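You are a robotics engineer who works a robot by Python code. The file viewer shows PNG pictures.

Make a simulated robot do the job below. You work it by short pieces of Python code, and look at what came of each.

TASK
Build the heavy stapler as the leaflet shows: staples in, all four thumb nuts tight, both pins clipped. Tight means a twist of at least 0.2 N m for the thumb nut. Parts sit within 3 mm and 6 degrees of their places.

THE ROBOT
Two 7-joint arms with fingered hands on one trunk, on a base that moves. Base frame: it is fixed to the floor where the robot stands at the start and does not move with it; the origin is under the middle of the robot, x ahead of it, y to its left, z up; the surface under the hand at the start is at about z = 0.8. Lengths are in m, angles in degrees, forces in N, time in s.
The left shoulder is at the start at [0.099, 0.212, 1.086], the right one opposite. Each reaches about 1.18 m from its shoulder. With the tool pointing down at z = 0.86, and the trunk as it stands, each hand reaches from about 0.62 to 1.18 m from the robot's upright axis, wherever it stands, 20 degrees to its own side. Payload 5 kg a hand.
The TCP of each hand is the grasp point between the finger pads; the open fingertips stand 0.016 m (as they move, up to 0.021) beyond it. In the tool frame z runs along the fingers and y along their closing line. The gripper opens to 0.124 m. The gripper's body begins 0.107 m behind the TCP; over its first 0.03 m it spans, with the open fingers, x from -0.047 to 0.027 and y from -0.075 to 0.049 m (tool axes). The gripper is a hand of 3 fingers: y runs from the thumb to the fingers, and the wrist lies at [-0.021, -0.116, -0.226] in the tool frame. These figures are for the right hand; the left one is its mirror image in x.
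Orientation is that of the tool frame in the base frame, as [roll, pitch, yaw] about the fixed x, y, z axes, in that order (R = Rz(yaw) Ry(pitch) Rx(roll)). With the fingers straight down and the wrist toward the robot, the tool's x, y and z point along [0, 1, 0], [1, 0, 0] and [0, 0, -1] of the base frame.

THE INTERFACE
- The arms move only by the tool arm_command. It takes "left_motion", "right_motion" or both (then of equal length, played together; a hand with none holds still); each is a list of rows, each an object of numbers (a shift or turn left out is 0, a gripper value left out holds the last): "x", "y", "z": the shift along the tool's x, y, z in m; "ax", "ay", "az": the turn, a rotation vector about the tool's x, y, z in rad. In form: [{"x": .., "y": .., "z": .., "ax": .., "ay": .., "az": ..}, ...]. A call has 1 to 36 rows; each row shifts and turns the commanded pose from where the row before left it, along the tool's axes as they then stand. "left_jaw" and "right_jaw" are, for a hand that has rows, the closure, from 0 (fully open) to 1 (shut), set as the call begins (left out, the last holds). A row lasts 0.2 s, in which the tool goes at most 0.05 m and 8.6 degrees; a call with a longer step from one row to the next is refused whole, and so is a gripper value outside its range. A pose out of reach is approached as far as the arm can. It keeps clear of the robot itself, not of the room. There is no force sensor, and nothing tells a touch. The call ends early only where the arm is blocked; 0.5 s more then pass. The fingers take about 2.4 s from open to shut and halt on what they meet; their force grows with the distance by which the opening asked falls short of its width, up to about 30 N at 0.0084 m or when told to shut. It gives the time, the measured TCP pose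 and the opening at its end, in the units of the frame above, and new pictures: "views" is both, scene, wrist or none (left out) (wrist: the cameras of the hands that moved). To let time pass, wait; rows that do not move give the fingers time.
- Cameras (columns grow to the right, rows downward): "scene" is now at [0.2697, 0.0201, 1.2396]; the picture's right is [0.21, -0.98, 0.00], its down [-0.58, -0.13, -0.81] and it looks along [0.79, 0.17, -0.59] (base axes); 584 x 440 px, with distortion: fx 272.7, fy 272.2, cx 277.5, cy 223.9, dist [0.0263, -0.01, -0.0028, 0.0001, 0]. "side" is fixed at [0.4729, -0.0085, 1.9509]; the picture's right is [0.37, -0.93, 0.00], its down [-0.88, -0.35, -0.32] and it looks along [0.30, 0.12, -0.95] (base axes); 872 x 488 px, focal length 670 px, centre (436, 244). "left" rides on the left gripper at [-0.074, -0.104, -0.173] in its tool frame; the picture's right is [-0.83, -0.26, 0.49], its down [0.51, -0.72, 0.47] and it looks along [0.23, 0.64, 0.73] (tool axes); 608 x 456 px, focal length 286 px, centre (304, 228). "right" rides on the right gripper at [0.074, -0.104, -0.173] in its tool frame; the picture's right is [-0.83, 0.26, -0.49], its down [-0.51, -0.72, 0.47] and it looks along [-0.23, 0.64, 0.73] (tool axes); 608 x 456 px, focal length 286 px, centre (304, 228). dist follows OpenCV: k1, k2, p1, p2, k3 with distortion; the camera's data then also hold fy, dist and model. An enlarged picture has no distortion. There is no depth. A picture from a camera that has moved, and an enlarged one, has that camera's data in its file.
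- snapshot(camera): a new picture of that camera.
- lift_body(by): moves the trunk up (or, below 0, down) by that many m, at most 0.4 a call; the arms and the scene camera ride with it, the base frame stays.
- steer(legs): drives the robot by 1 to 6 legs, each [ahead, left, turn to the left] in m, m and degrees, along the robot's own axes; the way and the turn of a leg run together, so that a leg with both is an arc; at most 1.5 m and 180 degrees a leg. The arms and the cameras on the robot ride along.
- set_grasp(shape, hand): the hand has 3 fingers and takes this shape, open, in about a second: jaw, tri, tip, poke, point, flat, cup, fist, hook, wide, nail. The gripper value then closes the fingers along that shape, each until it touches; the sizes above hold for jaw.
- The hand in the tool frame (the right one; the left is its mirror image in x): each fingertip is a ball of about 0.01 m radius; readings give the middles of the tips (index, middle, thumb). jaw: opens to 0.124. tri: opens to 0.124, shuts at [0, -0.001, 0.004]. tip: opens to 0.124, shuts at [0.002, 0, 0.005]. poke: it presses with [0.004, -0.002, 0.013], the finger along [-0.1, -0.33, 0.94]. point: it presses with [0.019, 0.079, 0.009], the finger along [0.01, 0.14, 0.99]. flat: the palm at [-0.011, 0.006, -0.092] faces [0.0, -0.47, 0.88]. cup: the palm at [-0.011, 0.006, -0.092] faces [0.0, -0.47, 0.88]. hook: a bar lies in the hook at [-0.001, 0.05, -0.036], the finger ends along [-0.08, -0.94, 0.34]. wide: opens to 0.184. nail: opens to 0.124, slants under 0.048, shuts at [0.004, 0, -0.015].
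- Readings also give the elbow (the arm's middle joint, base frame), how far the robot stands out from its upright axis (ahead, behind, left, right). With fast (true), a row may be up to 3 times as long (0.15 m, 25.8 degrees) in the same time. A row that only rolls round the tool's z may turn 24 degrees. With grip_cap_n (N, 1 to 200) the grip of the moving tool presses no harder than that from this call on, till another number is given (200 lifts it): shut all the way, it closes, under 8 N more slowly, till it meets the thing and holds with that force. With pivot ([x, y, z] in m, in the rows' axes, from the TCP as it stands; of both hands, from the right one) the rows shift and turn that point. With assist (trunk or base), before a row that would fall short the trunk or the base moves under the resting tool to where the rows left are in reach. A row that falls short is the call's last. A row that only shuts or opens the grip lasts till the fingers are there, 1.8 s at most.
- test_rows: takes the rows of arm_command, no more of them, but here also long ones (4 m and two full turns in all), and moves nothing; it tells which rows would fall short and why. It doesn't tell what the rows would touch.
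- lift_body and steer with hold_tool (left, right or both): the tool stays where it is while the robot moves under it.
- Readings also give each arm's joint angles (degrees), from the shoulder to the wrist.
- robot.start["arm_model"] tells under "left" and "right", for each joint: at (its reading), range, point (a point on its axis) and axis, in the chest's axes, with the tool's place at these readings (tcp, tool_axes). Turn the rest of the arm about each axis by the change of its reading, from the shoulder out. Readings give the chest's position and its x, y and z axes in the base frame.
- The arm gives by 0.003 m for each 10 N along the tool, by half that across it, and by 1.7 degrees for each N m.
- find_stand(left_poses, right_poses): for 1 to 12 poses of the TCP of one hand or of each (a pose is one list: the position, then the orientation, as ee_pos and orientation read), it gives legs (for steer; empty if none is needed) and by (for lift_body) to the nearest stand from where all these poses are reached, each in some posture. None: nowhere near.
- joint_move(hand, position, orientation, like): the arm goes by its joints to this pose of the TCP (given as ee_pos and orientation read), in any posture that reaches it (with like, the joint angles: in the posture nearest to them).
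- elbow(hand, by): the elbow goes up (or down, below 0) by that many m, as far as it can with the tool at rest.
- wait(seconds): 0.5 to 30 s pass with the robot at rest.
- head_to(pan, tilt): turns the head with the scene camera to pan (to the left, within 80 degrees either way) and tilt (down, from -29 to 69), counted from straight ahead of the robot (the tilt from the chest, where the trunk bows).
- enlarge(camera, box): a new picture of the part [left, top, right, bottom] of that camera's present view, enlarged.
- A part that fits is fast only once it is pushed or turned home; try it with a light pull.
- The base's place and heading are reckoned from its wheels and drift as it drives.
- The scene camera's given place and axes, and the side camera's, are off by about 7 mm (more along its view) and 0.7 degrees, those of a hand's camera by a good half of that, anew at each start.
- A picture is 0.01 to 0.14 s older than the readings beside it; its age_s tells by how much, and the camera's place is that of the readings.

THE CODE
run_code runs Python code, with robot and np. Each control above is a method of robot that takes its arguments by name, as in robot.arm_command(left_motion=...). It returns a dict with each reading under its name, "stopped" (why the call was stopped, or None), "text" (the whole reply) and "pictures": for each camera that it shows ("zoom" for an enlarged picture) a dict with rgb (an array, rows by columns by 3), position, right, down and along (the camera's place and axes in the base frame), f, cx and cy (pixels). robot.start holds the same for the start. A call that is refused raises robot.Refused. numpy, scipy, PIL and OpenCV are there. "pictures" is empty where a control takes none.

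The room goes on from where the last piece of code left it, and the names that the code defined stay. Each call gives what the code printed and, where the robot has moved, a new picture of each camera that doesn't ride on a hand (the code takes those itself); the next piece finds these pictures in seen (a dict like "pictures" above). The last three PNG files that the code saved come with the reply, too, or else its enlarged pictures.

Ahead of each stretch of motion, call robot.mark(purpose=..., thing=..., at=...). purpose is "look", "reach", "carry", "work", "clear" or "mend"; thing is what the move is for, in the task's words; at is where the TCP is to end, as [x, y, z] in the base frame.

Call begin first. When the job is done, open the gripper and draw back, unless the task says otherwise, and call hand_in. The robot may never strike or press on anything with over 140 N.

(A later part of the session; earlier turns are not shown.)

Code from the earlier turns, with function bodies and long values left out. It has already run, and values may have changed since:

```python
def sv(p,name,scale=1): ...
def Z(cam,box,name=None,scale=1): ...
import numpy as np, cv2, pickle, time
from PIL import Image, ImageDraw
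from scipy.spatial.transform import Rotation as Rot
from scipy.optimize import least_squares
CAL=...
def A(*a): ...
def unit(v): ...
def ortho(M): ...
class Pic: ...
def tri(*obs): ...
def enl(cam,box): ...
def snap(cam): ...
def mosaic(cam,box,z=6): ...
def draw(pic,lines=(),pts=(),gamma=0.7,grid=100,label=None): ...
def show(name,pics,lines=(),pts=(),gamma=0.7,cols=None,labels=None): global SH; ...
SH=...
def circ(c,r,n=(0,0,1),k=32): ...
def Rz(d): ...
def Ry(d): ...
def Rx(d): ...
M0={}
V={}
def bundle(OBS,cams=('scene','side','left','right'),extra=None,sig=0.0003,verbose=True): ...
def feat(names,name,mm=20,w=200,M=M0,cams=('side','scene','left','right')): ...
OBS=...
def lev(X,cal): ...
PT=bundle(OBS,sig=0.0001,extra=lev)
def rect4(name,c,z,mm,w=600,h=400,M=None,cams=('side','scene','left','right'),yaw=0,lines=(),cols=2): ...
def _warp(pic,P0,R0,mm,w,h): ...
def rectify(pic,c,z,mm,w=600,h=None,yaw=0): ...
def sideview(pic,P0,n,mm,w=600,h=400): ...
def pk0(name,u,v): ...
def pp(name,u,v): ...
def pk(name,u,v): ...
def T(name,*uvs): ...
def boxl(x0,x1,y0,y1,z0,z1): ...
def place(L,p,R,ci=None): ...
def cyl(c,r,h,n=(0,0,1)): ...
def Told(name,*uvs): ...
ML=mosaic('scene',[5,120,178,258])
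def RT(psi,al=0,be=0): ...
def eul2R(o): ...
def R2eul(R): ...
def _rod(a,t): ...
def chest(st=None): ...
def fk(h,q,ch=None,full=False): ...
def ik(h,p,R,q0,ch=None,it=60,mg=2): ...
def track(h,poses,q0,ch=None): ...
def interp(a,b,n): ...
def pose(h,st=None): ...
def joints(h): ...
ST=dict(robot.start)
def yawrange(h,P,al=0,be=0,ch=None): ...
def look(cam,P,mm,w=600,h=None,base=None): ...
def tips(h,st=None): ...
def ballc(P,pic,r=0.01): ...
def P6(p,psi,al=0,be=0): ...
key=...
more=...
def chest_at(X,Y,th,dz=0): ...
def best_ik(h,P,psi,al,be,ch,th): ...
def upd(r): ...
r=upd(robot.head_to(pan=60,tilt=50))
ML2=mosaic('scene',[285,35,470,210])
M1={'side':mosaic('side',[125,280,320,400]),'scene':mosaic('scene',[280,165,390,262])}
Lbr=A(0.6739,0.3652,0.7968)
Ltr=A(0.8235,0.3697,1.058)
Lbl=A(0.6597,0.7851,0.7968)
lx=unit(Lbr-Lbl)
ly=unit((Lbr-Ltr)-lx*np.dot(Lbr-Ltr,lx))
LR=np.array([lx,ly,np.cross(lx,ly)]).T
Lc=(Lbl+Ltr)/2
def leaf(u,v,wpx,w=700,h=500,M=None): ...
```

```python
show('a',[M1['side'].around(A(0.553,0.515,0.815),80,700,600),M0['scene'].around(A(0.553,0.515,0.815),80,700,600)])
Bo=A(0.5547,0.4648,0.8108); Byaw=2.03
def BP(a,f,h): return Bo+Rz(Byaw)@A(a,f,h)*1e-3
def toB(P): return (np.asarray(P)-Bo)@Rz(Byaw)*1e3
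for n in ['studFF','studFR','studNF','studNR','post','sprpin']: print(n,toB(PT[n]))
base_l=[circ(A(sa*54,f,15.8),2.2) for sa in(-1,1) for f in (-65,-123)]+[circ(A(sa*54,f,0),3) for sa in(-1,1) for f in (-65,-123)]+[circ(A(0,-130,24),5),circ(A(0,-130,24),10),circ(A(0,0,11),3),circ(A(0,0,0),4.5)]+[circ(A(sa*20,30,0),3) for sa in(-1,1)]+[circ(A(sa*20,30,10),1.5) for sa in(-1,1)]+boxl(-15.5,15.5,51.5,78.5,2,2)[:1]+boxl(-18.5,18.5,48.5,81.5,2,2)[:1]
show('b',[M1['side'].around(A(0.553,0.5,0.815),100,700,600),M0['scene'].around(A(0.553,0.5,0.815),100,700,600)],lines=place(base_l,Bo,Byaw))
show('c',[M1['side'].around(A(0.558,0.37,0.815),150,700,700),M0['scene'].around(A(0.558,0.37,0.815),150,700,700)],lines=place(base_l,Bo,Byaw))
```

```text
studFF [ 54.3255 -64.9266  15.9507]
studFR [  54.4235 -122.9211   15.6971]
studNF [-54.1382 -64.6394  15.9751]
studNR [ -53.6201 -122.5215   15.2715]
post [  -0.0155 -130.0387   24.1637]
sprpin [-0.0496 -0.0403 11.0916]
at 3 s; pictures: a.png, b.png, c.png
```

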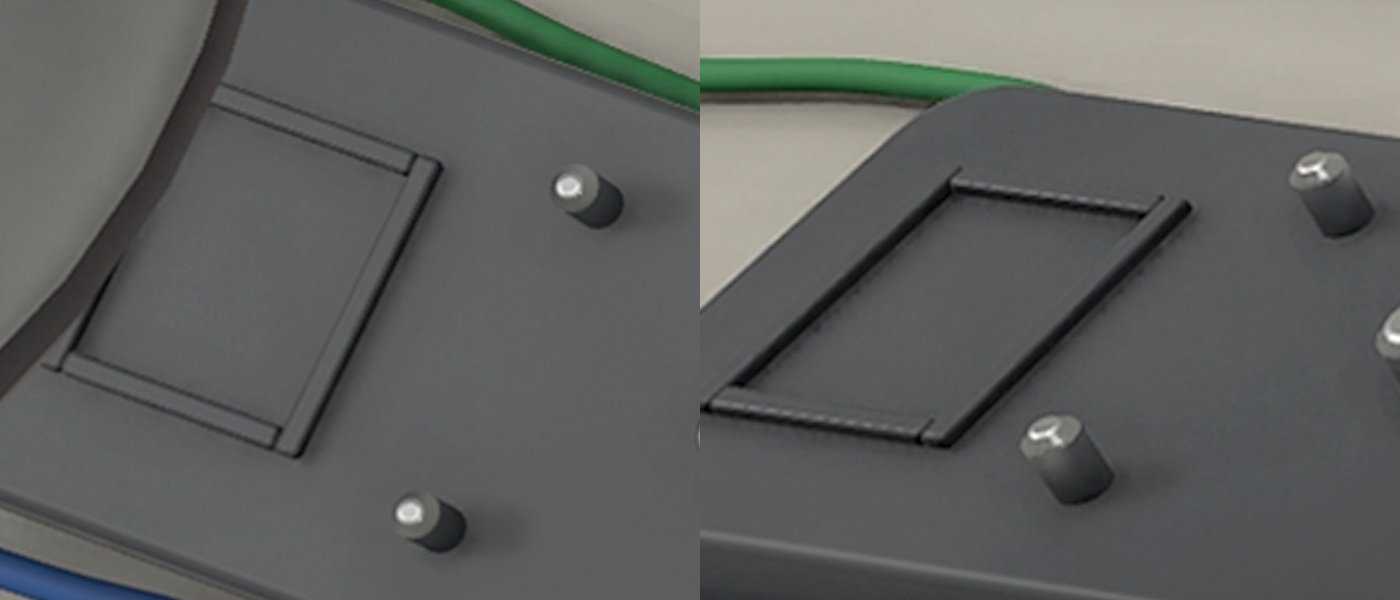

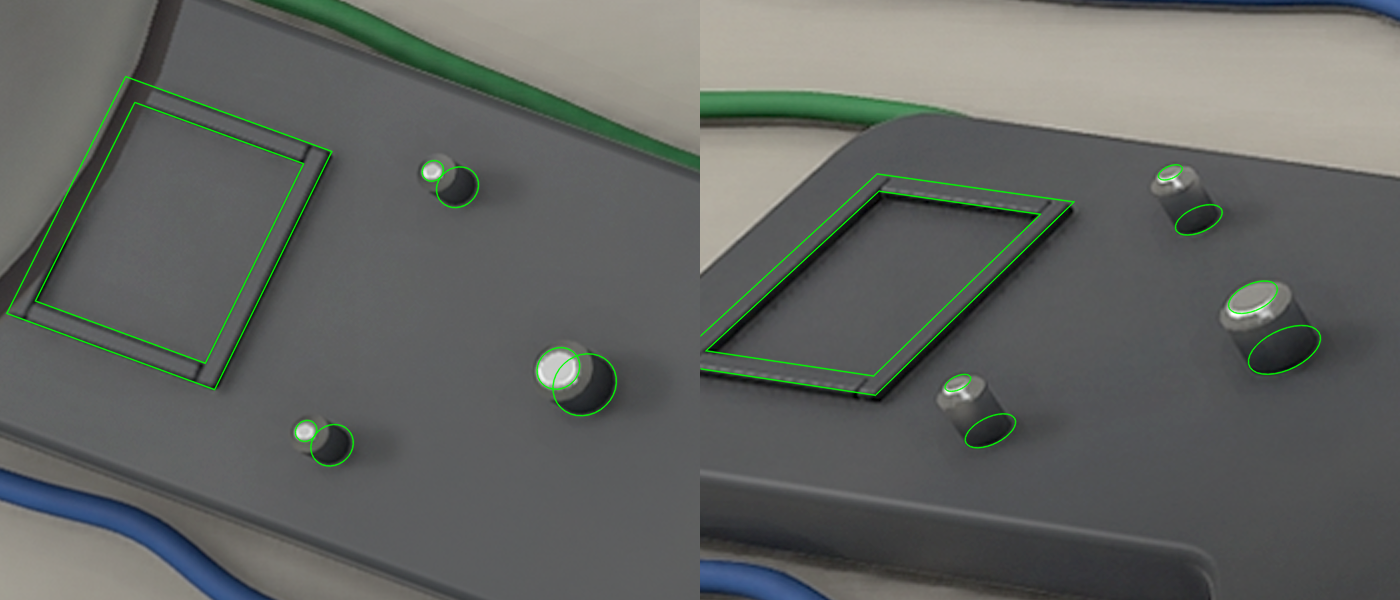

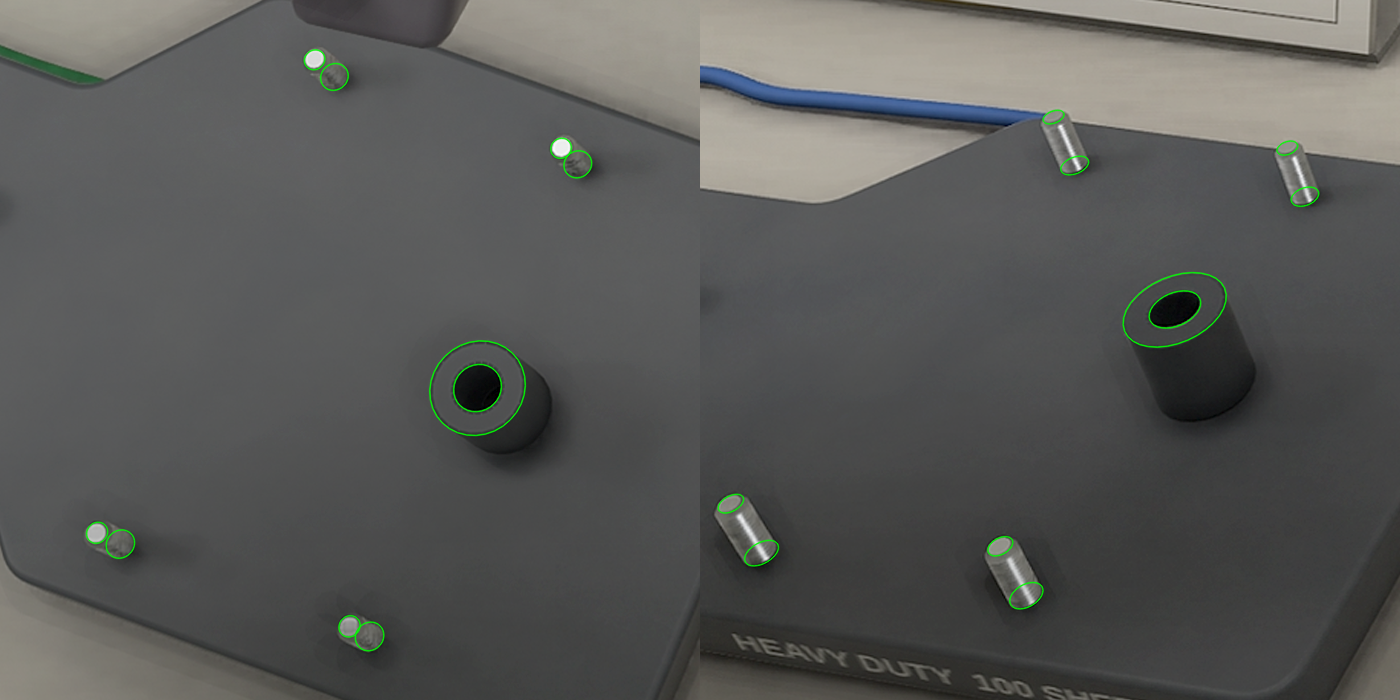

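```python
lib5=r'''
from scipy.ndimage import map_coordinates
class Part:
    def __init__(s,lines,solids=(),cyls=()): s.L=[np.asarray(l,float) for l in lines]; s.S=list(solids); s.C=list(cyls)
def rectl(x0,x1,y0,y1,z): return np.array([[x0,y0,z],[x1,y0,z],[x1,y1,z],[x0,y1,z],[x0,y0,z]],float)
def prof(pts,x): return np.array([[x,p[0],p[1]] for p in pts],float)
def samples(part,eye,step):
    """points, tangents (part frame, mm), visible from eye (part frame, mm)"""
    P=[];Tn=[]
    L=list(part.L)
    for (c,r,z0,z1,ax) in part.C:
        c=np.asarray(c,float); ax=np.asarray(ax,float); d=eye-c; d=d-ax*np.dot(d,ax); n=unit(np.cross(ax,d))
        for sg in (-1,1): L.append(np.array([c+sg*r*n+ax*z0,c+sg*r*n+ax*z1]))
    for l in L:
        seg=np.linalg.norm(np.diff(l,axis=0),axis=1); cs=np.r_[0,np.cumsum(seg)]
        n=max(2,int(cs[-1]/step)); t=(np.arange(n)+0.5)/n*cs[-1]; i=np.minimum(np.searchsorted(cs,t)-1,len(seg)-1)
        tt=(l[i+1]-l[i])/seg[i,None]; P.append(l[i]+tt*(t-cs[i])[:,None]); Tn.append(tt)
    P=np.concatenate(P); Tn=np.concatenate(Tn); D=eye-P; D/=np.linalg.norm(D,axis=1)[:,None]; vis=np.ones(len(P),bool)
    for b in part.S:
        lo=A(b[0],b[2],b[4])+0.12; hi=A(b[1],b[3],b[5])-0.12
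        with np.errstate(divide='ignore',invalid='ignore'):
            t1=(lo-P)/D; t2=(hi-P)/D
        tn=np.minimum(t1,t2).max(1); tf=np.maximum(t1,t2).min(1); vis&=~((tf>tn)&(tf>0))
    for (c,r,z0,z1,ax) in part.C:
        c=np.asarray(c,float); ax=np.asarray(ax,float)
        for t in np.arange(0.5,40,0.7):
            Q=P+D*t-c; z=Q@ax; rr=np.linalg.norm(Q-np.outer(z,ax),axis=1); vis&=~((z>z0+0.15)&(z<z1-0.15)&(rr<r-0.2))
    return P[vis],Tn[vis]
OCC=[]
def occluded(X,eye):
    v=np.zeros(len(X),bool); D=eye-X; Ln=np.linalg.norm(D,axis=1); D=D/Ln[:,None]
    for c,r in OCC:
        t=np.clip(((c-X)*D).sum(1),0,Ln); v|=np.linalg.norm(X+D*t[:,None]-c,axis=1)<r
    return v
def wpts(part,p,R,pic,step=0.6):
    src=getattr(pic,'src',pic); eye=src.pose()[0]
    P,Tn=samples(part,(eye-p)@R*1e3,step); X=P*1e-3@R.T+p; k=~occluded(X,eye); return P[k],Tn[k]
def _edges(pic,X,Tw,rng,sig):
    if not hasattr(pic,'_g') or pic._g[0] is not pic.rgb: pic._g=(pic.rgb,cv2.GaussianBlur((pic.rgb.astype(np.float32)/255)**0.6,(0,0),1.0))
    g=pic._g[1]; uv=pic.proj(X); t=pic.proj(X+Tw*1e-4)-uv; tl=np.linalg.norm(t,axis=1); t/=tl[:,None]+1e-12; n=np.c_[-t[:,1],t[:,0]]
    p,R=pic.pose(); mmpx=((X-p)@R)[:,2]/pic.f*1e3; s=np.arange(-rng,rng+1e-6,0.05)
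    acc=0
    for o in (-0.3,0,0.3):
        U=uv[:,None,:]+(n[:,None,:]*s[None,:,None]+t[:,None,:]*o)/mmpx[:,None,None]-0.5
        acc=acc+cv2.remap(g,U[...,0].astype(np.float32),U[...,1].astype(np.float32),cv2.INTER_LINEAR,borderMode=cv2.BORDER_REPLICATE)
    k=3; G=np.linalg.norm(acc[:,2*k:]-acc[:,:-2*k],axis=2)/3; s=s[k:-k]
    pkk=np.zeros_like(G,bool); pkk[:,1:-1]=(G[:,1:-1]>=G[:,:-2])&(G[:,1:-1]>G[:,2:])
    sc=np.sqrt(G)*np.exp(-s**2/2/sig**2)*pkk; i=sc.argmax(1); gm=G[np.arange(len(G)),i]
    H,W=pic.rgb.shape[:2]; ok=(gm>0.012)&(sc.max(1)>0)&(uv[:,0]>8)&(uv[:,0]<W-8)&(uv[:,1]>8)&(uv[:,1]<H-8)
    return uv+n*(s[i]/mmpx)[:,None],n,mmpx,np.minimum(gm/0.06,1)**0.5*ok
def fit(part,p,R,pics,pri=(3,3,3,4,4,4),sched=(1.5,1.0,0.6,0.35,0.25),step=0.8,cen=None,quiet=False):
    """pose fit; prior sigmas in mm/deg, world axes, about cen (part mm)"""
    if np.isscalar(R): R=Rz(R)
    pri=np.maximum(np.array(pri,float),1e-3); cen=np.zeros(3) if cen is None else np.asarray(cen,float); c0=p+R@cen*1e-3; x=np.zeros(6)
    def ps(x):
        R2=Rot.from_rotvec(np.radians(x[3:])).as_matrix()@R; return c0+x[:3]*1e-3-R2@cen*1e-3,R2
    for sg in sched:
        p1,R1=ps(x); D=[]
        for pic in pics:
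            P,Tn=wpts(part,p1,R1,pic,step)
            if len(P)==0: continue
            q,n,mm,w=_edges(pic,P*1e-3@R1.T+p1,Tn@R1.T,max(2.5*sg,0.8),sg); k=w>0; D.append((pic,P[k],q[k],n[k],mm[k],w[k]))
        def dist(x):
            p2,R2=ps(x); return np.concatenate([((pic.proj(P*1e-3@R2.T+p2)-q)*n).sum(1)*mm for pic,P,q,n,mm,w in D])
        W=np.concatenate([d[5] for d in D])
        for it in range(5):
            r0=dist(x); J=np.array([(dist(x+e*1e-2)-r0)/1e-2 for e in np.eye(6)]).T
            w=W/(1+(r0/(0.5*sg))**2)/(0.5**2)
            Hh=J.T@(J*w[:,None])+np.diag(1/pri**2); x=x-np.linalg.solve(Hh,J.T@(w*r0)+x/pri**2)
    r0=dist(x)
    if not quiet: print('  fit d(mm,deg)',np.round(x,2),'n',len(r0),'inl %.2f'%np.mean(np.abs(r0)<0.2),'sd',np.round(np.sqrt(np.diag(np.linalg.inv(Hh))),2))
    return ps(x)
def ov(name,pics,items,cols=None,gamma=0.7,pts=(),labels=None):
    if not isinstance(pics,(list,tuple)): pics=[pics]
    show(name,pics,cols=cols,gamma=gamma,pts=pts,labels=labels); im=np.array(Image.open(name+'.png')); C=[(0,255,0),(255,0,255),(0,255,255),(255,128,0)]
    for pic,x,y,w,h in SH[name]:
        for j,(part,p,R) in enumerate(items):
            if np.isscalar(R): R=Rz(R)
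            pp_,RR=pic.pose(); mmpx=max(((p-pp_)@RR)[2],0.05)/pic.f*1e3
            P,_=wpts(part,p,R,pic,max(4*mmpx,0.15))
            if len(P)==0: continue
            X=P*1e-3@R.T+p; uv=pic.proj(X)-0.5; k=(uv[:,0]>0)&(uv[:,0]<pic.rgb.shape[1]-1)&(uv[:,1]>0)&(uv[:,1]<pic.rgb.shape[0]-1)
            for u,v in uv[k]: cv2.circle(im,(int(round((u+x)*8)),int(round((v+y)*8))),5,C[j%4],-1,cv2.LINE_AA,3)
    Image.fromarray(im).save(name+'.png')
def boxpart(x0,x1,y0,y1,z0,z1,extra=()): return Part(boxl(x0,x1,y0,y1,z0,z1)+list(extra),[(x0,x1,y0,y1,z0,z1)])
def merge(*ps): return Part(sum([p.L for p in ps],[]),sum([p.S for p in ps],[]),sum([p.C for p in ps],[]))
def upart(w,l,h,t,tt):
    a=w/2; pr=lambda y: np.array([[-a,y,0],[-a,y,h],[a,y,h],[a,y,0],[a-t,y,0],[a-t,y,h-tt],[-a+t,y,h-tt],[-a+t,y,0],[-a,y,0]])
    return Part([pr(-l/2),pr(l/2)]+[np.array([[x,-l/2,z],[x,l/2,z]]) for x in (-a,a) for z in (0,h)],[(-a,a,-l/2,l/2,h-tt,h),(-a,-a+t,-l/2,l/2,0,h),(a-t,a,-l/2,l/2,0,h)])
def yawof(R): return np.degrees(np.arctan2(R[1,0],R[0,0]))
'''
open('mylib5.py','w').write(lib5); exec(lib5)
X_=A(1,0,0);Z_=A(0,0,1)
PM={}
PM['anvil']=boxpart(-15,15,-13,13,0,10,[rectl(0.7,7.2,-1.2,1.2,10),rectl(-7.2,-0.7,-1.2,1.2,10)])
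PM['bar']=boxpart(-30,30,-7,7,0,13,[circ(A(s*20,0,13),3.5) for s in(-1,1)])
PM['pusher']=upart(13,26,12,1,1); PM['strip']=upart(13,50,12,1,1)
PM['spring']=Part([circ(A(0,0,22),7.7),circ(A(0,0,22),5.1)],[],[(A(0,0,0),7.7,1,21,Z_)])
PM['mag']=merge(boxpart(-11.3,11.3,62,76,0,28),boxpart(-11.3,11.3,-167,-143,0,22,[circ(A(s*11.3,-155,11),4.5,X_) for s in(-1,1)]),boxpart(-11.3,-7.3,-143,62,0,10.5),boxpart(7.3,11.3,-143,62,0,10.5),boxpart(-5,5,-68,62,3,14),boxpart(-7,7,-73.5,-68,3,16),Part([rectl(-7.5,7.5,65.5,71,28)],[(-11,11,-143,62,0,3)]))
PM['cover']=merge(upart(22.6,199,11,4,4),Part([circ(A(0,-49.5,23),2.6)],[],[(A(0,-49.5,0),4.4,11,21,Z_)]))
zb=0.7998
W={'anvil':(A(1.0043,0.2497,zb),Rz(-13.7)),'bar':(A(0.98705,0.2026,zb),Rz(20.1)),'pusher':(A(0.99635,0.1626,zb),Rz(-65.5)),'strip1':(A(1.0099,0.1232,zb),Rz(-65.3)),'strip2':(A(0.8793,-0.371,zb),Rz(0.4)),
'spring1':(A(0.7354,-0.1286,zb),Rz(0)),'spring2':(A(0.9702,-0.2249,zb),Rz(0)),'mag':(A(0.7235,-0.2303,0.811),Rz(1.4)),'cover':(A(0.9067,0.1289,0.8099),Rz(181.9))}
def model(n): return PM[n] if n in PM else PM[n[:-1]]
def inpic(pic,P):
    u,v=pic.proj(P); return 0<u<pic.rgb.shape[1] and 0<v<pic.rgb.shape[0]
for n in W:
    p,R=W[n]; pics=[m for m in M0.values() if inpic(m,p)]
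    if n=='strip2': pics=[M0['side']]
    print(n); W[n]=fit(model(n),p,R,pics,pri=(2,2,0.05 if n=='strip2' else 1,0.01,0.01,0.001 if 'spring' in n else 2),sched=(0.8,0.5,0.3)); print('   ',W[n][0],yawof(W[n][1]))
items=[(model(n),*W[n]) for n in W]
ov('a',[M0[k].around(A(1.0,0.19,0.806),190,1400,450) for k in ('side','scene')],items,cols=1)
ov('b',[M0[k].around(A(0.725,-0.26,0.82),310,1400,450) for k in ('scene','right')],items,cols=1)
ov('c',[M0[k].around(A(0.9067,0.1289,0.82),230,1400,400) for k in ('scene','side')],items,cols=1)
```

```text
anvil
  fit d(mm,deg) [ 0.13 -0.15 -0.91 -0.    0.   -2.93] n 1018 inl 0.53 sd [0.08 0.05 0.08 0.01 0.01 0.22]
    [1.0044 0.2496 0.7989] -16.62685924682632
bar
  fit d(mm,deg) [-0.1  -0.05  0.06 -0.   -0.   -0.03] n 1522 inl 0.79 sd [0.06 0.03 0.05 0.01 0.01 0.05]
    [0.987  0.2025 0.7999] 20.068605393400354
pusher
  fit d(mm,deg) [-0.05  0.01  0.   -0.   -0.    0.07] n 838 inl 0.68 sd [0.08 0.04 0.08 0.01 0.01 0.15]
    [0.9963 0.1626 0.7998] -65.42821368856717
strip1
  fit d(mm,deg) [-0.29  0.54  0.09  0.   -0.    1.78] n 1183 inl 0.62 sd [0.08 0.04 0.07 0.01 0.01 0.08]
    [1.0096 0.1237 0.7999] -63.518432745566685
strip2
  fit d(mm,deg) [-0.14  0.09  0.   -0.   -0.   -0.19] n 270 inl 0.67 sd [0.06 0.08 0.05 0.01 0.01 0.2 ]
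    [ 0.8792 -0.3709  0.7998] 0.20722949604700194
spring1
  fit d(mm,deg) [ 0.38 -0.11 -0.87 -0.    0.    0.  ] n 399 inl 0.43 sd [0.11 0.05 0.18 0.01 0.01 0.  ]
    [ 0.7358 -0.1287  0.7989] 1.969071306864017e-08
spring2
  fit d(mm,deg) [-0.32 -0.14  0.05 -0.   -0.    0.  ] n 420 inl 0.48 sd [0.11 0.07 0.13 0.01 0.01 0.  ]
    [ 0.9699 -0.225   0.7998] 5.493471190880533e-09
mag
  fit d(mm,deg) [ 0.17  0.23  0.22  0.   -0.    0.04] n 5607 inl 0.50 sd [0.02 0.03 0.04 0.01 0.01 0.01]
    [ 0.7237 -0.2301  0.8112] 1.4372761276032298
cover
  fit d(mm,deg) [ 0.18 -0.07 -0.15 -0.    0.    0.01] n 3505 inl 0.68 sd [0.03 0.03 0.04 0.01 0.01 0.02]
    [0.9069 0.1288 0.8097] -178.0918901554809
at 3 s; pictures: a.png, b.png, c.png
```

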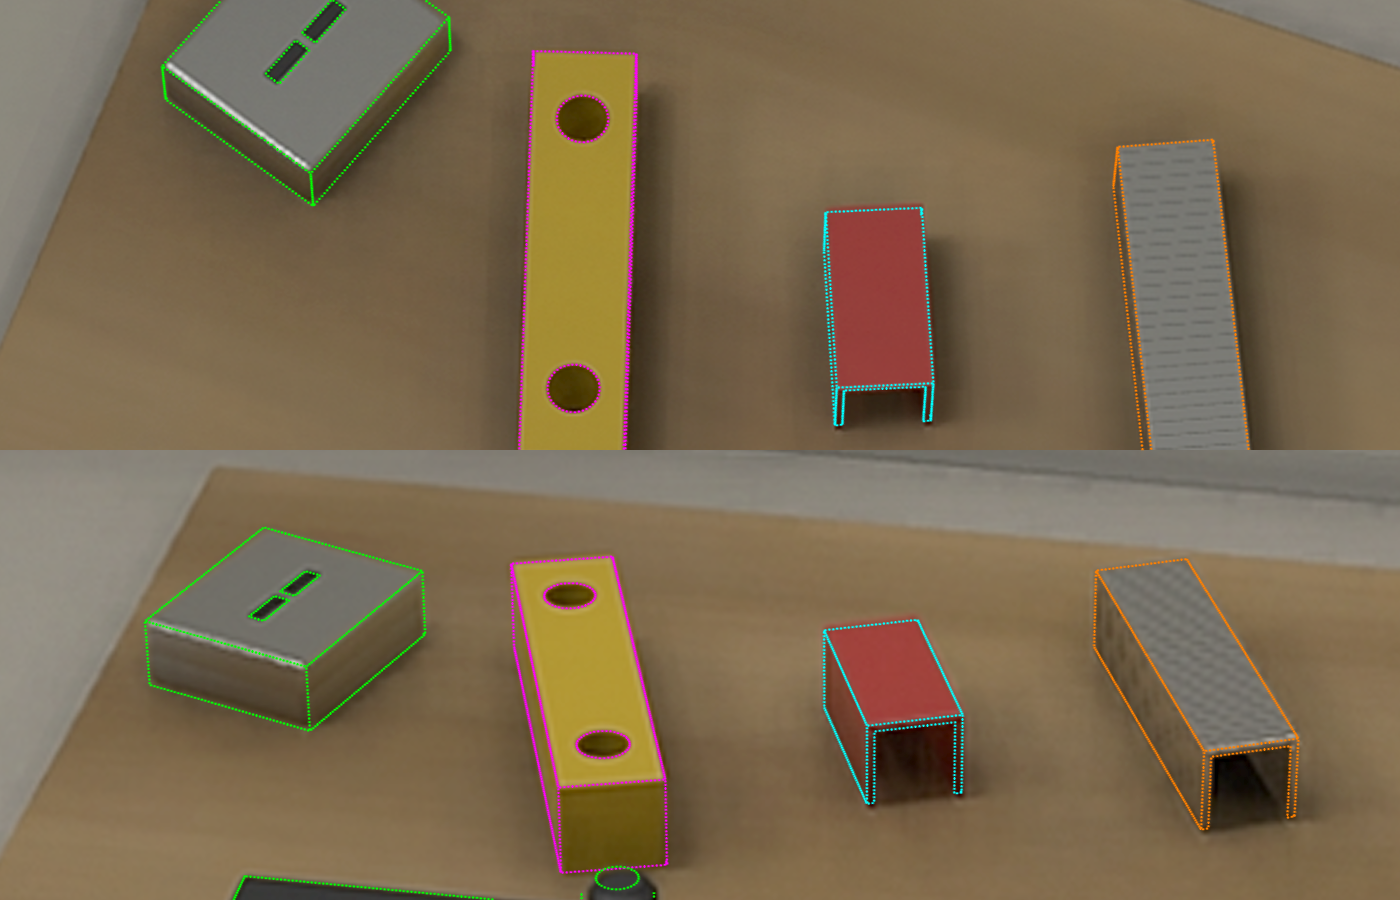

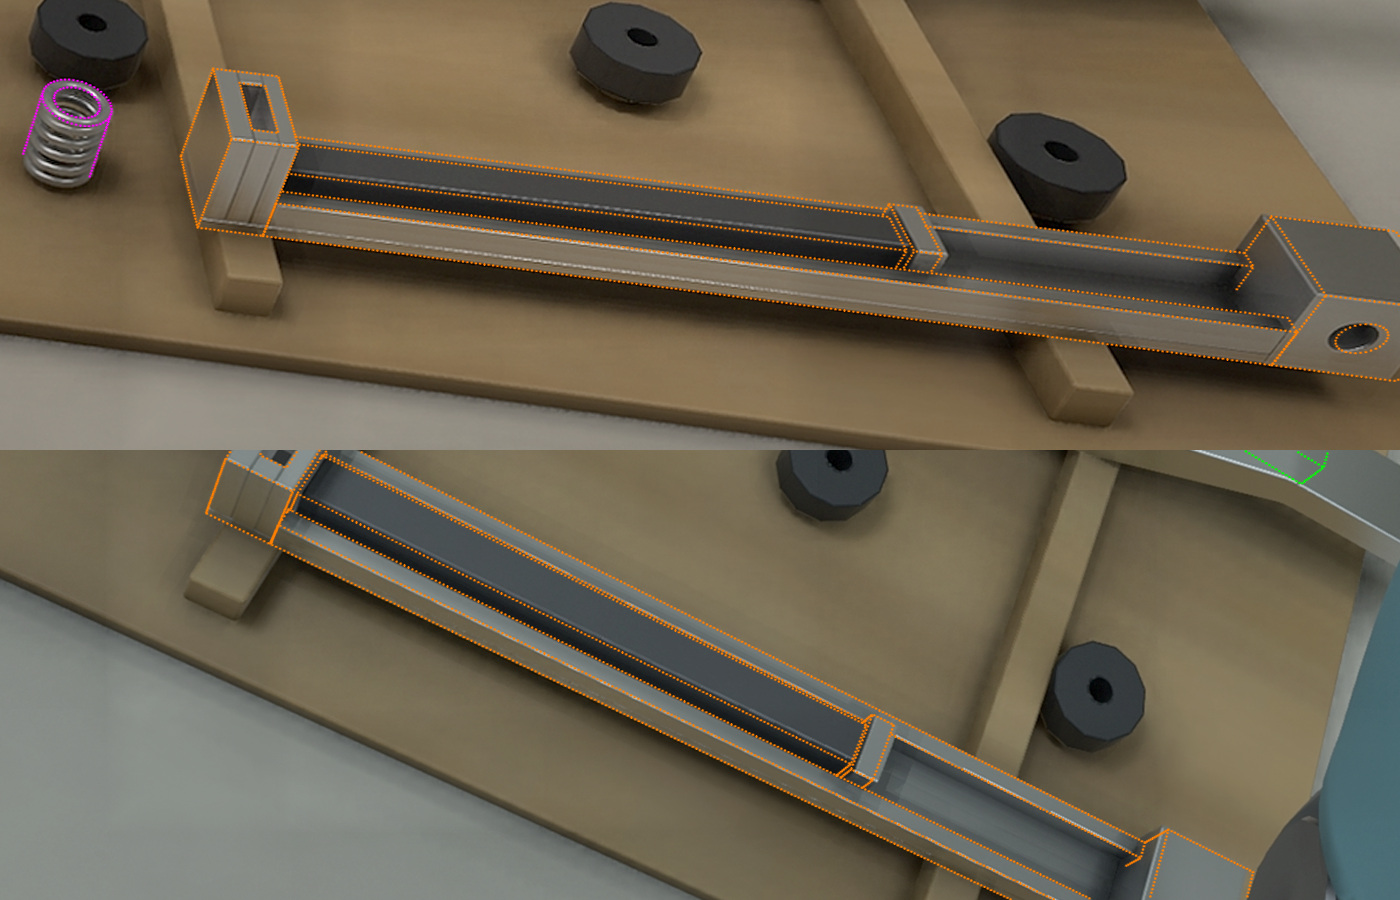

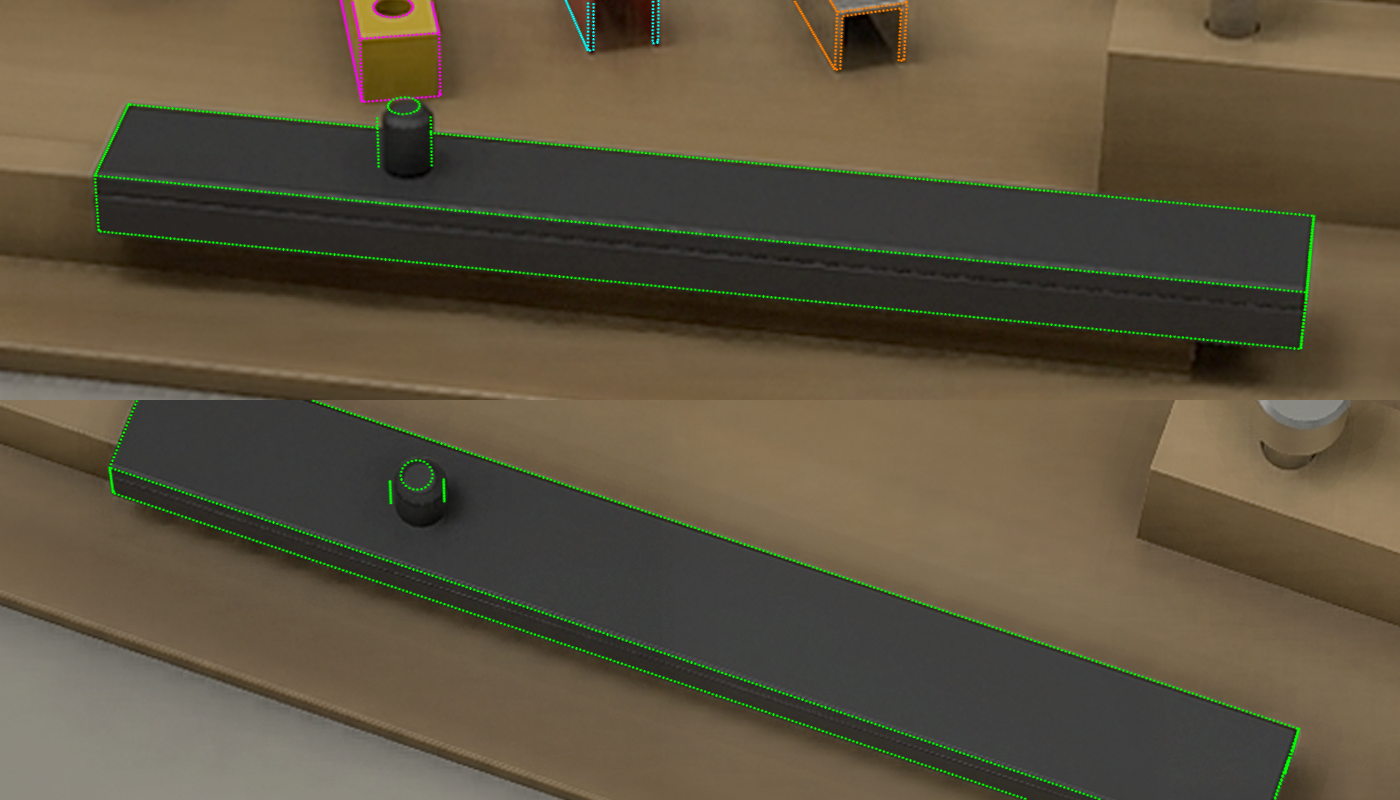

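```python
lib6=r'''
def freeze(pic):
    if pic.cam not in('fixed','virt'):
        pic.p0,pic.R0=pic.pose(); pic.adj=np.zeros(6); pic.name=pic.cam; pic.cam='fixed'
CAL['fixed']=np.zeros(6)
try: G
except NameError: G=np.zeros(6)
GC=A(0.75,0.2,0.85)
def Gmat(g=None):
    g=G if g is None else g; R=Rot.from_rotvec(g[3:]).as_matrix(); return GC+g[:3]-R@GC,R
def _pose(s,cal=None,g=None):
    c=(CAL[s.cam] if cal is None else cal)+s.adj
    p,R=s.p0+s.R0@c[:3], s.R0@Rot.from_rotvec(c[3:]).as_matrix()
    if s.cam in('scene','left','right'):
        t,Q=Gmat(g); p,R=Q@p+t,Q@R
    return p,R
Pic.pose=_pose
def rawpose(h,st=None):
    st=st or ST; return np.array(st[h+'_ee_pos'],float),eul2R(st[h+'_orientation'])
def toW(p,R):
    t,Q=Gmat(); return Q@p+t,Q@R
def toRaw(p,R):
    t,Q=Gmat(); return Q.T@(p-t),Q.T@R
def pose(h,st=None): return toW(*rawpose(h,st))
def chest(st=None):
    st=st or ST; return toW(np.array(st['chest position']),ortho(np.array(st['chest axes']).T))
R00=np.array([[0,1,0],[1,0,0],[0,0,-1]],float).T
def cfg(p,R,ref=0):
    a,b,c=Rot.from_matrix(R00.T@R).as_euler('ZXY',degrees=True); psi=-a; psi=ref+(psi-ref+180)%360-180
    return np.r_[p,psi,-b,c]
def C(p,psi,al=0,be=0): return np.r_[np.asarray(p,float),psi,al,be]
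def uncfg(c): return c[:3].copy(),RT(*c[3:])
try: CMD
except NameError: CMD={}; PSI={'left':0.,'right':0.}
def resync(*hs):
    for h in hs or ('left','right'): CMD[h]=rawpose(h)
def cmd(h='right'): return cfg(*toW(*CMD[h]),PSI[h])
def now(h='right'): return cfg(*pose(h),PSI[h])
def densify(wp,blend):
    wp=[np.array(w,float) for w in wp]; Wt=A(1,1,1,0.004,0.004,0.004); out=[wp[0]]; tag=[0]
    n=len(wp); bl=blend if isinstance(blend,(list,tuple)) else [blend]*n
    def lin(a,b,i):
        for s in np.linspace(0,1,41)[1:]: out.append(a+(b-a)*s); tag.append(i)
    for i in range(1,n-1):
        a,b,c=wp[i-1],wp[i],wp[i+1]; la=np.linalg.norm((b-a)*Wt)+1e-9; lc=np.linalg.norm((c-b)*Wt)+1e-9
        s=b+(a-b)*min(0.5,bl[i-1]/la); e=b+(c-b)*min(0.5,bl[i-1]/lc); lin(out[-1],s,i-1)
        for t in np.linspace(0,1,41)[1:]: out.append((1-t)**2*s+2*t*(1-t)*b+t*t*e); tag.append(i-1 if t<0.5 else i)
    lin(out[-1],wp[-1],n-2); return np.array(out),np.array(tag)
def plan(h,wps,v=0.042,w=7.6,blend=0.08,acc=0.34,start=None):
    D,tag=densify([cmd(h) if start is None else start]+list(wps),blend)
    vs=np.array(v if isinstance(v,(list,tuple)) else [v]*len(wps))[tag[1:]]
    Rs=Rot.from_matrix(np.array([RT(*d[3:]) for d in D])); da=np.degrees((Rs[:-1].inv()*Rs[1:]).magnitude()); dp=np.linalg.norm(np.diff(D[:,:3],axis=0),axis=1)
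    ds=np.maximum(np.maximum(dp/0.042,da/7.6),1e-7); lim=np.minimum(1.05,ds/np.maximum(np.maximum(dp/vs,da/w),1e-7/1.05))
    u=np.r_[0,np.minimum(lim[:-1],lim[1:]),0]
    for i in range(1,len(u)): u[i]=min(u[i],np.sqrt(u[i-1]**2+2*acc*ds[i-1]))
    for i in range(len(u)-2,-1,-1): u[i]=min(u[i],np.sqrt(u[i+1]**2+2*acc*ds[i]))
    t=np.r_[0,np.cumsum(2*ds/(u[:-1]+u[1:]+1e-9))]; n=max(1,int(np.ceil(t[-1]-0.05)))
    tt=np.linspace(0,t[-1],n+1)[1:]
    return [np.array([np.interp(x,t,D[:,k]) for k in range(6)]) for x in tt]
def rows_of(h,cs):
    p,R=CMD[h]; rows=[]
    for c in cs:
        p2,R2=toRaw(*uncfg(c)); d=R.T@(p2-p); w=Rot.from_matrix(R.T@R2).as_rotvec()
        rows.append(dict(zip(('x','y','z','ax','ay','az'),[round(float(v),6) for v in np.r_[d,w]]))); p,R=p2,R2
    return rows,(p,R)
def upd(r):
    for k,v in r.items():
        if k not in ('pictures','text'): ST[k]=v
    if r.get('stopped'): print('STOPPED:',r['stopped'])
    return r
def rep(h='right'):
    c,m=cmd(h),now(h); print('%s at'%h,np.round(m[:3],4),np.round(m[3:],1),'err mm/deg',np.round((m-c)*A(1e3,1e3,1e3,1,1,1),1),'w %.4f'%ST[h+'_gripper_width'],'q',np.round(joints(h)).astype(int),'elb',np.round(ST[h+'_elbow'],2),'t',ST['t'])
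LOG=[]
def run(right=None,left=None,rj=None,lj=None,cap=None,quiet=False,**kw):
    pl={h:list(c) for h,c in (('right',right),('left',left)) if c is not None}
    n=max(len(c) for c in pl.values())
    for h in pl: pl[h]+= [pl[h][-1]]*(n-len(pl[h]))
    nch=(n+35)//36; per=int(np.ceil(n/nch))
    for k in range(0,n,per):
        a=dict(kw); ends={}
        for h,c in pl.items(): a[h+'_motion'],ends[h]=rows_of(h,c[k:k+per])
        if k==0:
            if rj is not None: a['right_jaw']=float(rj)
            if lj is not None: a['left_jaw']=float(lj)
            if cap is not None: a['grip_cap_n']=cap
        r=upd(robot.arm_command(**a)); LOG.append(r['text'])
        for h in pl: CMD[h]=ends[h]; PSI[h]=pl[h][k:k+per][-1][3]
        if r.get('stopped'):
            print(r['text'][:600]); 
            for h in pl: rep(h); resync(h)
            raise RuntimeError('stopped')
    if not quiet:
        for h in pl: rep(h)
    return r
def go(wps,h='right',jaw=None,cap=None,quiet=False,**kw):
    if isinstance(wps,np.ndarray): wps=[wps]
    cs=plan(h,wps,**kw)
    return run(**{h:cs,h[0]+'j':jaw},cap=cap,quiet=quiet)
def grip(jaw,cap=None,h='right',n=1):
    r=run(**{h:[cmd(h)]*n,h[0]+'j':jaw},cap=cap); print('   tips',np.round(np.array(ST[h+'_fingertips'])*1e3,1).tolist()); return r
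def test(cs,h='right'):
    rows,_=rows_of(h,cs if len(cs)<=36 else [cs[int(i)] for i in np.linspace(0,len(cs)-1,36)]); r=robot.test_rows(**{h+'_motion':rows}); print(len(cs),'rows:',r['text'][:500]); return r
def mark(purpose,thing,c): robot.mark(purpose=purpose,thing=thing,at=[round(float(v),4) for v in toRaw(np.asarray(c[:3],float),np.eye(3))[0]])
def dz(c,d): c=np.array(c,float); c[2]+=d; return c
def sh(c,d): c=np.array(c,float); c[:3]+=d; return c
'''
open('mylib6.py','w').write(lib6)
CAL0={k:v.copy() for k,v in CAL.items()}
CAL['fixed']=np.zeros(6)
for m in list(M0.values())+list(M1.values())+[ML,ML2]+list(V.values())+[p for o in OBS.values() for p,_ in o]:
    if m.cam not in('fixed','virt'):
        m.p0,m.R0=m.pose(); m.adj=np.zeros(6); m.name=m.cam; m.cam='fixed'
exec(lib6)
robot.mark(purpose='reach',thing='stand for the stapler',at=[0.667,-0.076,1.167])
r=upd(robot.steer(legs=[[0.03,0.2,0]])); print(r['text'])
r=upd(robot.head_to(pan=0,tilt=42)); resync()
print(r['text'][-200:])
```

```text
t: 6.1
left_ee_pos: [0.7061, 0.4751, 1.1843]
left_orientation: [-179.8, 0.0, 90.1]
left_gripper_width: 0.1235
left_shape: jaw
left_fingertips: [[-0.0094, 0.0712, 0.004], [0.0159, 0.0704, 0.0054], [0.0001, -0.0722, 0.002]]
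left_joint angles: [98.5, 46.9, -26.5, 118.0, 60.9, -115.4, 42.6]
left_elbow: [0.4359, 0.7496, 1.0794]
right_ee_pos: [0.6676, -0.0773, 1.1676]
right_orientation: [-179.7, 0.0, 90.0]
right_gripper_width: 0.1239
right_shape: jaw
right_fingertips: [[0.0086, 0.0717, 0.0037], [-0.016, 0.0716, 0.0051], [-0.0005, -0.0718, 0.0017]]
right_joint angles: [95.7, 50.1, -25.1, 124.2, 64.1, -115.4, 46.6]
right_elbow: [0.4148, -0.3716, 1.0725]
trunk travel left (down, up): [-0.375, 0.189]
robot x, y, heading: [0.0333, 0.1952, 0.2]
stands out: [0.771, 0.278, 0.648, 0.665]
chest position: [0.0972, 0.1986, 1.1899]
chest axes: [[0.855, 0.0001, -0.5186], [-0.0005, 1.0, -0.0006], [0.5186, 0.0007, 0.855]]
head pan, tilt: [59.9, 50.0]
.2]
stands out: [0.771, 0.278, 0.647, 0.666]
chest position: [0.0974, 0.1966, 1.1912]
chest axes: [[0.8551, 0.0002, -0.5185], [-0.0003, 1.0, 0.0], [0.5185, 0.0002, 0.8551]]
head pan, tilt: [0.2, 42.0]
at 8 s; pictures: scene, side
```

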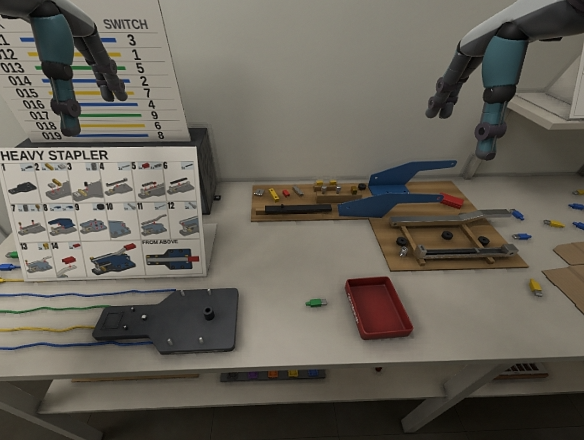

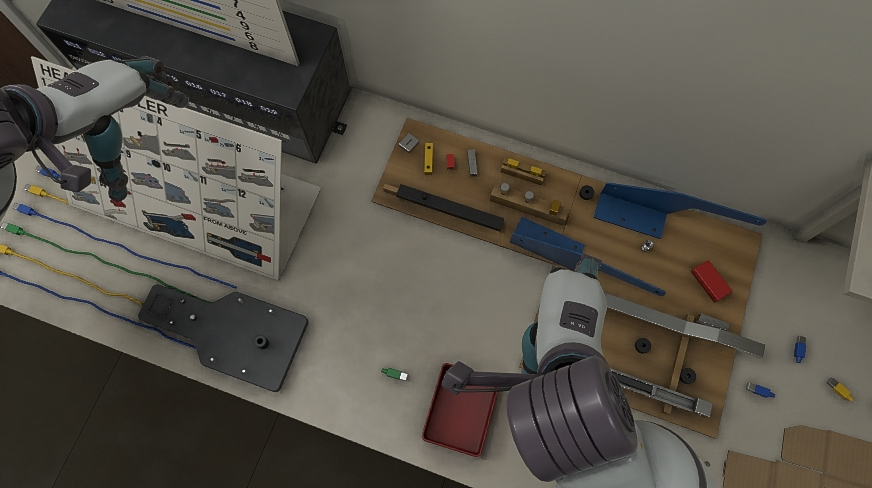

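```python
lib7=r'''
def locate(pic,part,p,R,search=4.0,cen=None):
    """2D shift of a model in a picture; returns (crop, uv of the model's centre, score ratio, centre)"""
    if np.isscalar(R): R=Rz(R)
    allp=np.concatenate(part.L); lo,hi=allp.min(0),allp.max(0); cen=(lo+hi)/2 if cen is None else np.asarray(cen,float); Pc=p+R@cen*1e-3
    size=np.linalg.norm(hi-lo)*1.25+2*search+6; s=0.125; w=int(size/s)
    c=pic.around(Pc,w*s,w); P,Tn=wpts(part,p,R,c,0.5); X=P*1e-3@R.T+p
    if len(P)<10: return None
    g=cv2.GaussianBlur((c.rgb.astype(np.float32)/255)**0.6,(0,0),1.5); gx=cv2.Sobel(g,-1,1,0); gy=cv2.Sobel(g,-1,0,1)
    uv=c.proj(X); t=c.proj(X+Tn@R.T*1e-4)-uv; ang=np.arctan2(t[:,0],-t[:,1])%np.pi; b=np.round(ang/np.pi*12).astype(int)%12
    k=int(search/s); sc=np.zeros((2*k+1,2*k+1),np.float32)
    for j in np.unique(b):
        a=j*np.pi/12; m=np.linalg.norm(gx*np.cos(a)+gy*np.sin(a),axis=2)**0.7-0.5*np.linalg.norm(-gx*np.sin(a)+gy*np.cos(a),axis=2)**0.7
        ker=np.zeros((w,w),np.float32); q=uv[b==j]-0.5; i0=np.floor(q).astype(int); fr=q-i0
        ok=(i0.min(1)>=k)&(i0.max(1)<w-k-1); i0=i0[ok]; fr=fr[ok]
        for du in (0,1):
            for dv in (0,1): np.add.at(ker,(i0[:,1]+dv,i0[:,0]+du),np.abs(1-du-fr[:,0])*np.abs(1-dv-fr[:,1]))
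        sc+=cv2.matchTemplate(m.astype(np.float32),ker[k:w-k,k:w-k],cv2.TM_CCORR)
    sc/=len(P); v,u=np.unravel_index(sc.argmax(),sc.shape); du=dv=0
    if 0<u<2*k and 0<v<2*k:
        du=0.5*(sc[v,u-1]-sc[v,u+1])/(sc[v,u-1]-2*sc[v,u]+sc[v,u+1]); dv=0.5*(sc[v-1,u]-sc[v+1,u])/(sc[v-1,u]-2*sc[v,u]+sc[v+1,u])
    d=A(u+du-k,v+dv-k); return c,c.proj(Pc)+d,float(sc.max()),Pc,d*s
def lighten(pic):
    import copy
    o=copy.copy(pic); o.rgb=np.zeros((1,1,3),np.uint8); o.__dict__.pop('_g',None); return o
try: VIEWS
except NameError: VIEWS=[]
def observe(cam,names,search=5,name=None,minsc=0.03,store=True,k=200):
    b=snap(cam); obs=[]; pics=[]; labs=[]; H,W_=b.rgb.shape[:2]
    for n in names:
        part,p,R=LM[n]; allp=np.concatenate(part.L); Pc=p+R@((allp.min(0)+allp.max(0))/2)*1e-3
        pc,Rc=b.pose(); u,v=b.proj(Pc)
        if ((Pc-pc)@Rc)[2]<0.05 or not(15<u<W_-15 and 15<v<H-15): continue
        size=np.linalg.norm(allp.max(0)-allp.min(0))*1.25+2*search+6
        q=look(cam,Pc,size,int(size/0.125),base=b); o=locate(q,part,p,R,search)
        if o is None: continue
        c,uv,sc,Pc,d=o; obs.append((n,lighten(c),uv,Pc)); print('   ',cam,n,np.round(d,2),'sc %.2f'%sc)
        c2=c.crop(uv[0],uv[1],k,k,k/(c.rgb.shape[0]-1.6*search/0.125)); sh_=(uv-c.proj(Pc))*c2.f/c.f; c2.cx+=sh_[0]; c2.cy+=sh_[1]; pics.append(c2); labs.append(cam[:2]+' '+n)
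    if store: VIEWS.append(obs)
    return obs,pics,labs
def projc(pic,P,cal,g):
    p,R=pic.pose(cal,g); q=(P-p)@R; return A(pic.f*q[0]/q[2]+pic.cx,pic.f*q[1]/q[2]+pic.cy),q[2]
def calib(views=None,sv=(0.25e-3,0.0008),verbose=True):
    global G
    views=[v for v in (views or VIEWS) if v]; cams=['scene','left','right']
    pri={'scene':(0.005,0.007),'left':(0.0025,0.004),'right':(0.0025,0.004)}
    def res(x,raw=False):
        g=x[:6]; out=[]
        for i,v in enumerate(views):
            j=cams.index(v[0][1].cam); c=x[6+6*j:12+6*j]+x[24+6*i:30+6*i]
            for n,pic,uv,P in v:
                q,d=projc(pic,P,c,g); out+=list((q-uv)/pic.f*d/0.00015)
        if raw: return np.array(out)*0.15
        out=list(np.sign(out)*np.sqrt(4*np.log1p(np.square(out)/4)))
        out+=list(g/A(.01,.01,.002,.002,.002,.01))
        for j,c in enumerate(cams):
            e=x[6+6*j:12+6*j]-CAL0[c]; out+=list(e[:3]/0.0015)+list(e[3:]/0.003)
        for i in range(len(views)): out+=list(x[24+6*i:27+6*i]/sv[0])+list(x[27+6*i:30+6*i]/sv[1])
        return np.array(out)
    x0=np.r_[G,np.concatenate([CAL[c] for c in cams]),np.zeros(6*len(views))]
    s=least_squares(res,x0,x_scale=1e-3); x=s.x; G=x[:6].copy()
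    for j,c in enumerate(cams): CAL[c]=x[6+6*j:12+6*j].copy()
    f=lambda e: '%s mm %s deg'%(np.round(e[:3]*1e3,2),np.round(np.degrees(e[3:]),2))
    print('G',f(G)); [print(c,f(CAL[c])) for c in cams]
    r=res(x,True).reshape(-1,2); k=0
    if verbose:
        for i,v in enumerate(views): print(' view',i,v[0][1].cam,f(x[24+6*i:30+6*i]),{n:round(float(np.linalg.norm(r[k+j])),2) for j,(n,*_) in enumerate(v)}); k+=len(v)
'''
open('mylib7.py','w').write(lib7); exec(lib7)
def poly(r,z,n=12,ph=0): t=np.radians(ph)+np.arange(n+1)*2*np.pi/n; return np.c_[r*np.cos(t),r*np.sin(t),np.full(n+1,z)]
PM['nut']=Part([circ(A(0,0,15),12.8),circ(A(0,0,15),3.5)],[],[(A(0,0,0),12.8,5,15,Z_)])
PM['stud']=Part([circ(A(0,0,15.8),2.2),circ(A(0,0,0),3)],[],[(A(0,0,0),3,0,15,Z_)])
PM['post']=Part([circ(A(0,0,24.1),5),circ(A(0,0,24.1),10)],[],[(A(0,0,0),10,0,24,Z_)])
PM['sprpin']=Part([circ(A(0,0,11),3),circ(A(0,0,0),4.5)],[],[(A(0,0,0),4.5,0,9.5,Z_)])
PM['barpin']=Part([circ(A(0,0,10),1.5),circ(A(0,0,0),3)],[],[(A(0,0,0),3,0,8.5,Z_)])
PM['pinhead']=Part([circ(A(0,0,0),7),circ(A(0,0,-1),8),circ(A(0,0,-11),8)],[],[(A(0,0,0),8,-11,-1,Z_)])
PM['anvil']=boxpart(-15,15,-13,13,0,9,[rectl(0.7,7.2,-1.2,1.2,9),rectl(-7.2,-0.7,-1.2,1.2,9)]); W['anvil']=(A(1.0044,0.2496,0.7998),W['anvil'][1])
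I3=np.eye(3); BR=Rz(Byaw)
LM={'post':(PM['post'],BP(0,-130,0),BR),'sprpin':(PM['sprpin'],BP(0,0,0),BR),'barpF':(PM['barpin'],BP(20,30,0),BR),'barpN':(PM['barpin'],BP(-20,30,0),BR)}
for n,(a,f) in {'studFF':(54,-65),'studFR':(54,-123),'studNF':(-54,-65),'studNR':(-54,-123)}.items(): LM[n]=(PM['stud'],BP(a+0.15,f+0.1,0),BR)
for n in 'ABCD': LM['nut'+n]=(PM['nut'],PT['nut'+n]-A(0,0,0.015),I3)
for n in ('bar','pusher','anvil','strip1'): LM[n]=(model(n),*W[n])
for n in ('pin1','pin2'): LM[n]=(PM['pinhead'],PT[n],I3)
LM['fl1']=(Part([circ(A(0,0,0),3.5)]),PT['fl1'],I3); LM['fl2']=(Part([circ(A(0,0,0),3.5)]),PT['fl2'],I3)
allp=[];alll=[]
for cam,names in (('scene',['post','sprpin','studFF','studNR','studNF','nutA','nutB','nutC','nutD','bar','pusher','pin1']),('right',['bar','pusher','pin1','nutA','nutB','nutC','fl1','post','studFR']),('left',['post','sprpin','studFF','studFR','studNF','bar','pusher','pin2','nutB'])):
    o,pics,labs=observe(cam,names,search=8); allp+=pics; alll+=labs
ov('a',allp,list(LM.values()),cols=7,labels=alll)
```

```text
scene post [2.71 0.78] sc 0.34
    scene sprpin [2.16 1.02] sc 0.42
    scene studFF [2.42 0.59] sc 0.55
    scene studNR [2.62 1.05] sc 0.52
    scene studNF [2.46 1.11] sc 0.55
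    scene nutA [1.88 0.79] sc 0.42
    scene nutB [2.37 0.37] sc 0.35
    scene nutC [2.   0.32] sc 0.43
    scene nutD [ 2.04 -0.  ] sc 0.47
    scene bar [2.05 0.61] sc 0.44
    scene pusher [2.22 0.79] sc 0.34
    scene pin1 [2.24 0.73] sc 0.37
    right bar [1.54 1.81] sc 0.43
    right pusher [1.69 1.95] sc 0.29
    right pin1 [2.   1.57] sc 0.29
    right nutA [1.78 1.39] sc 0.39
    right nutB [2.52 1.47] sc 0.32
    right nutC [ 5.38 -8.  ] sc 0.07
    right fl1 [2.05 1.25] sc 0.42
    left post [2.54 0.46] sc 0.22
    left studFF [ 1.65 -0.25] sc 0.54
    left studFR [ 2.06 -0.38] sc 0.47
    left bar [ 1.61 -0.45] sc 0.35
    left pusher [ 2.09 -0.26] sc 0.29
    left pin2 [ 1.8  -0.58] sc 0.21
at 8 s; pictures: a.png
```

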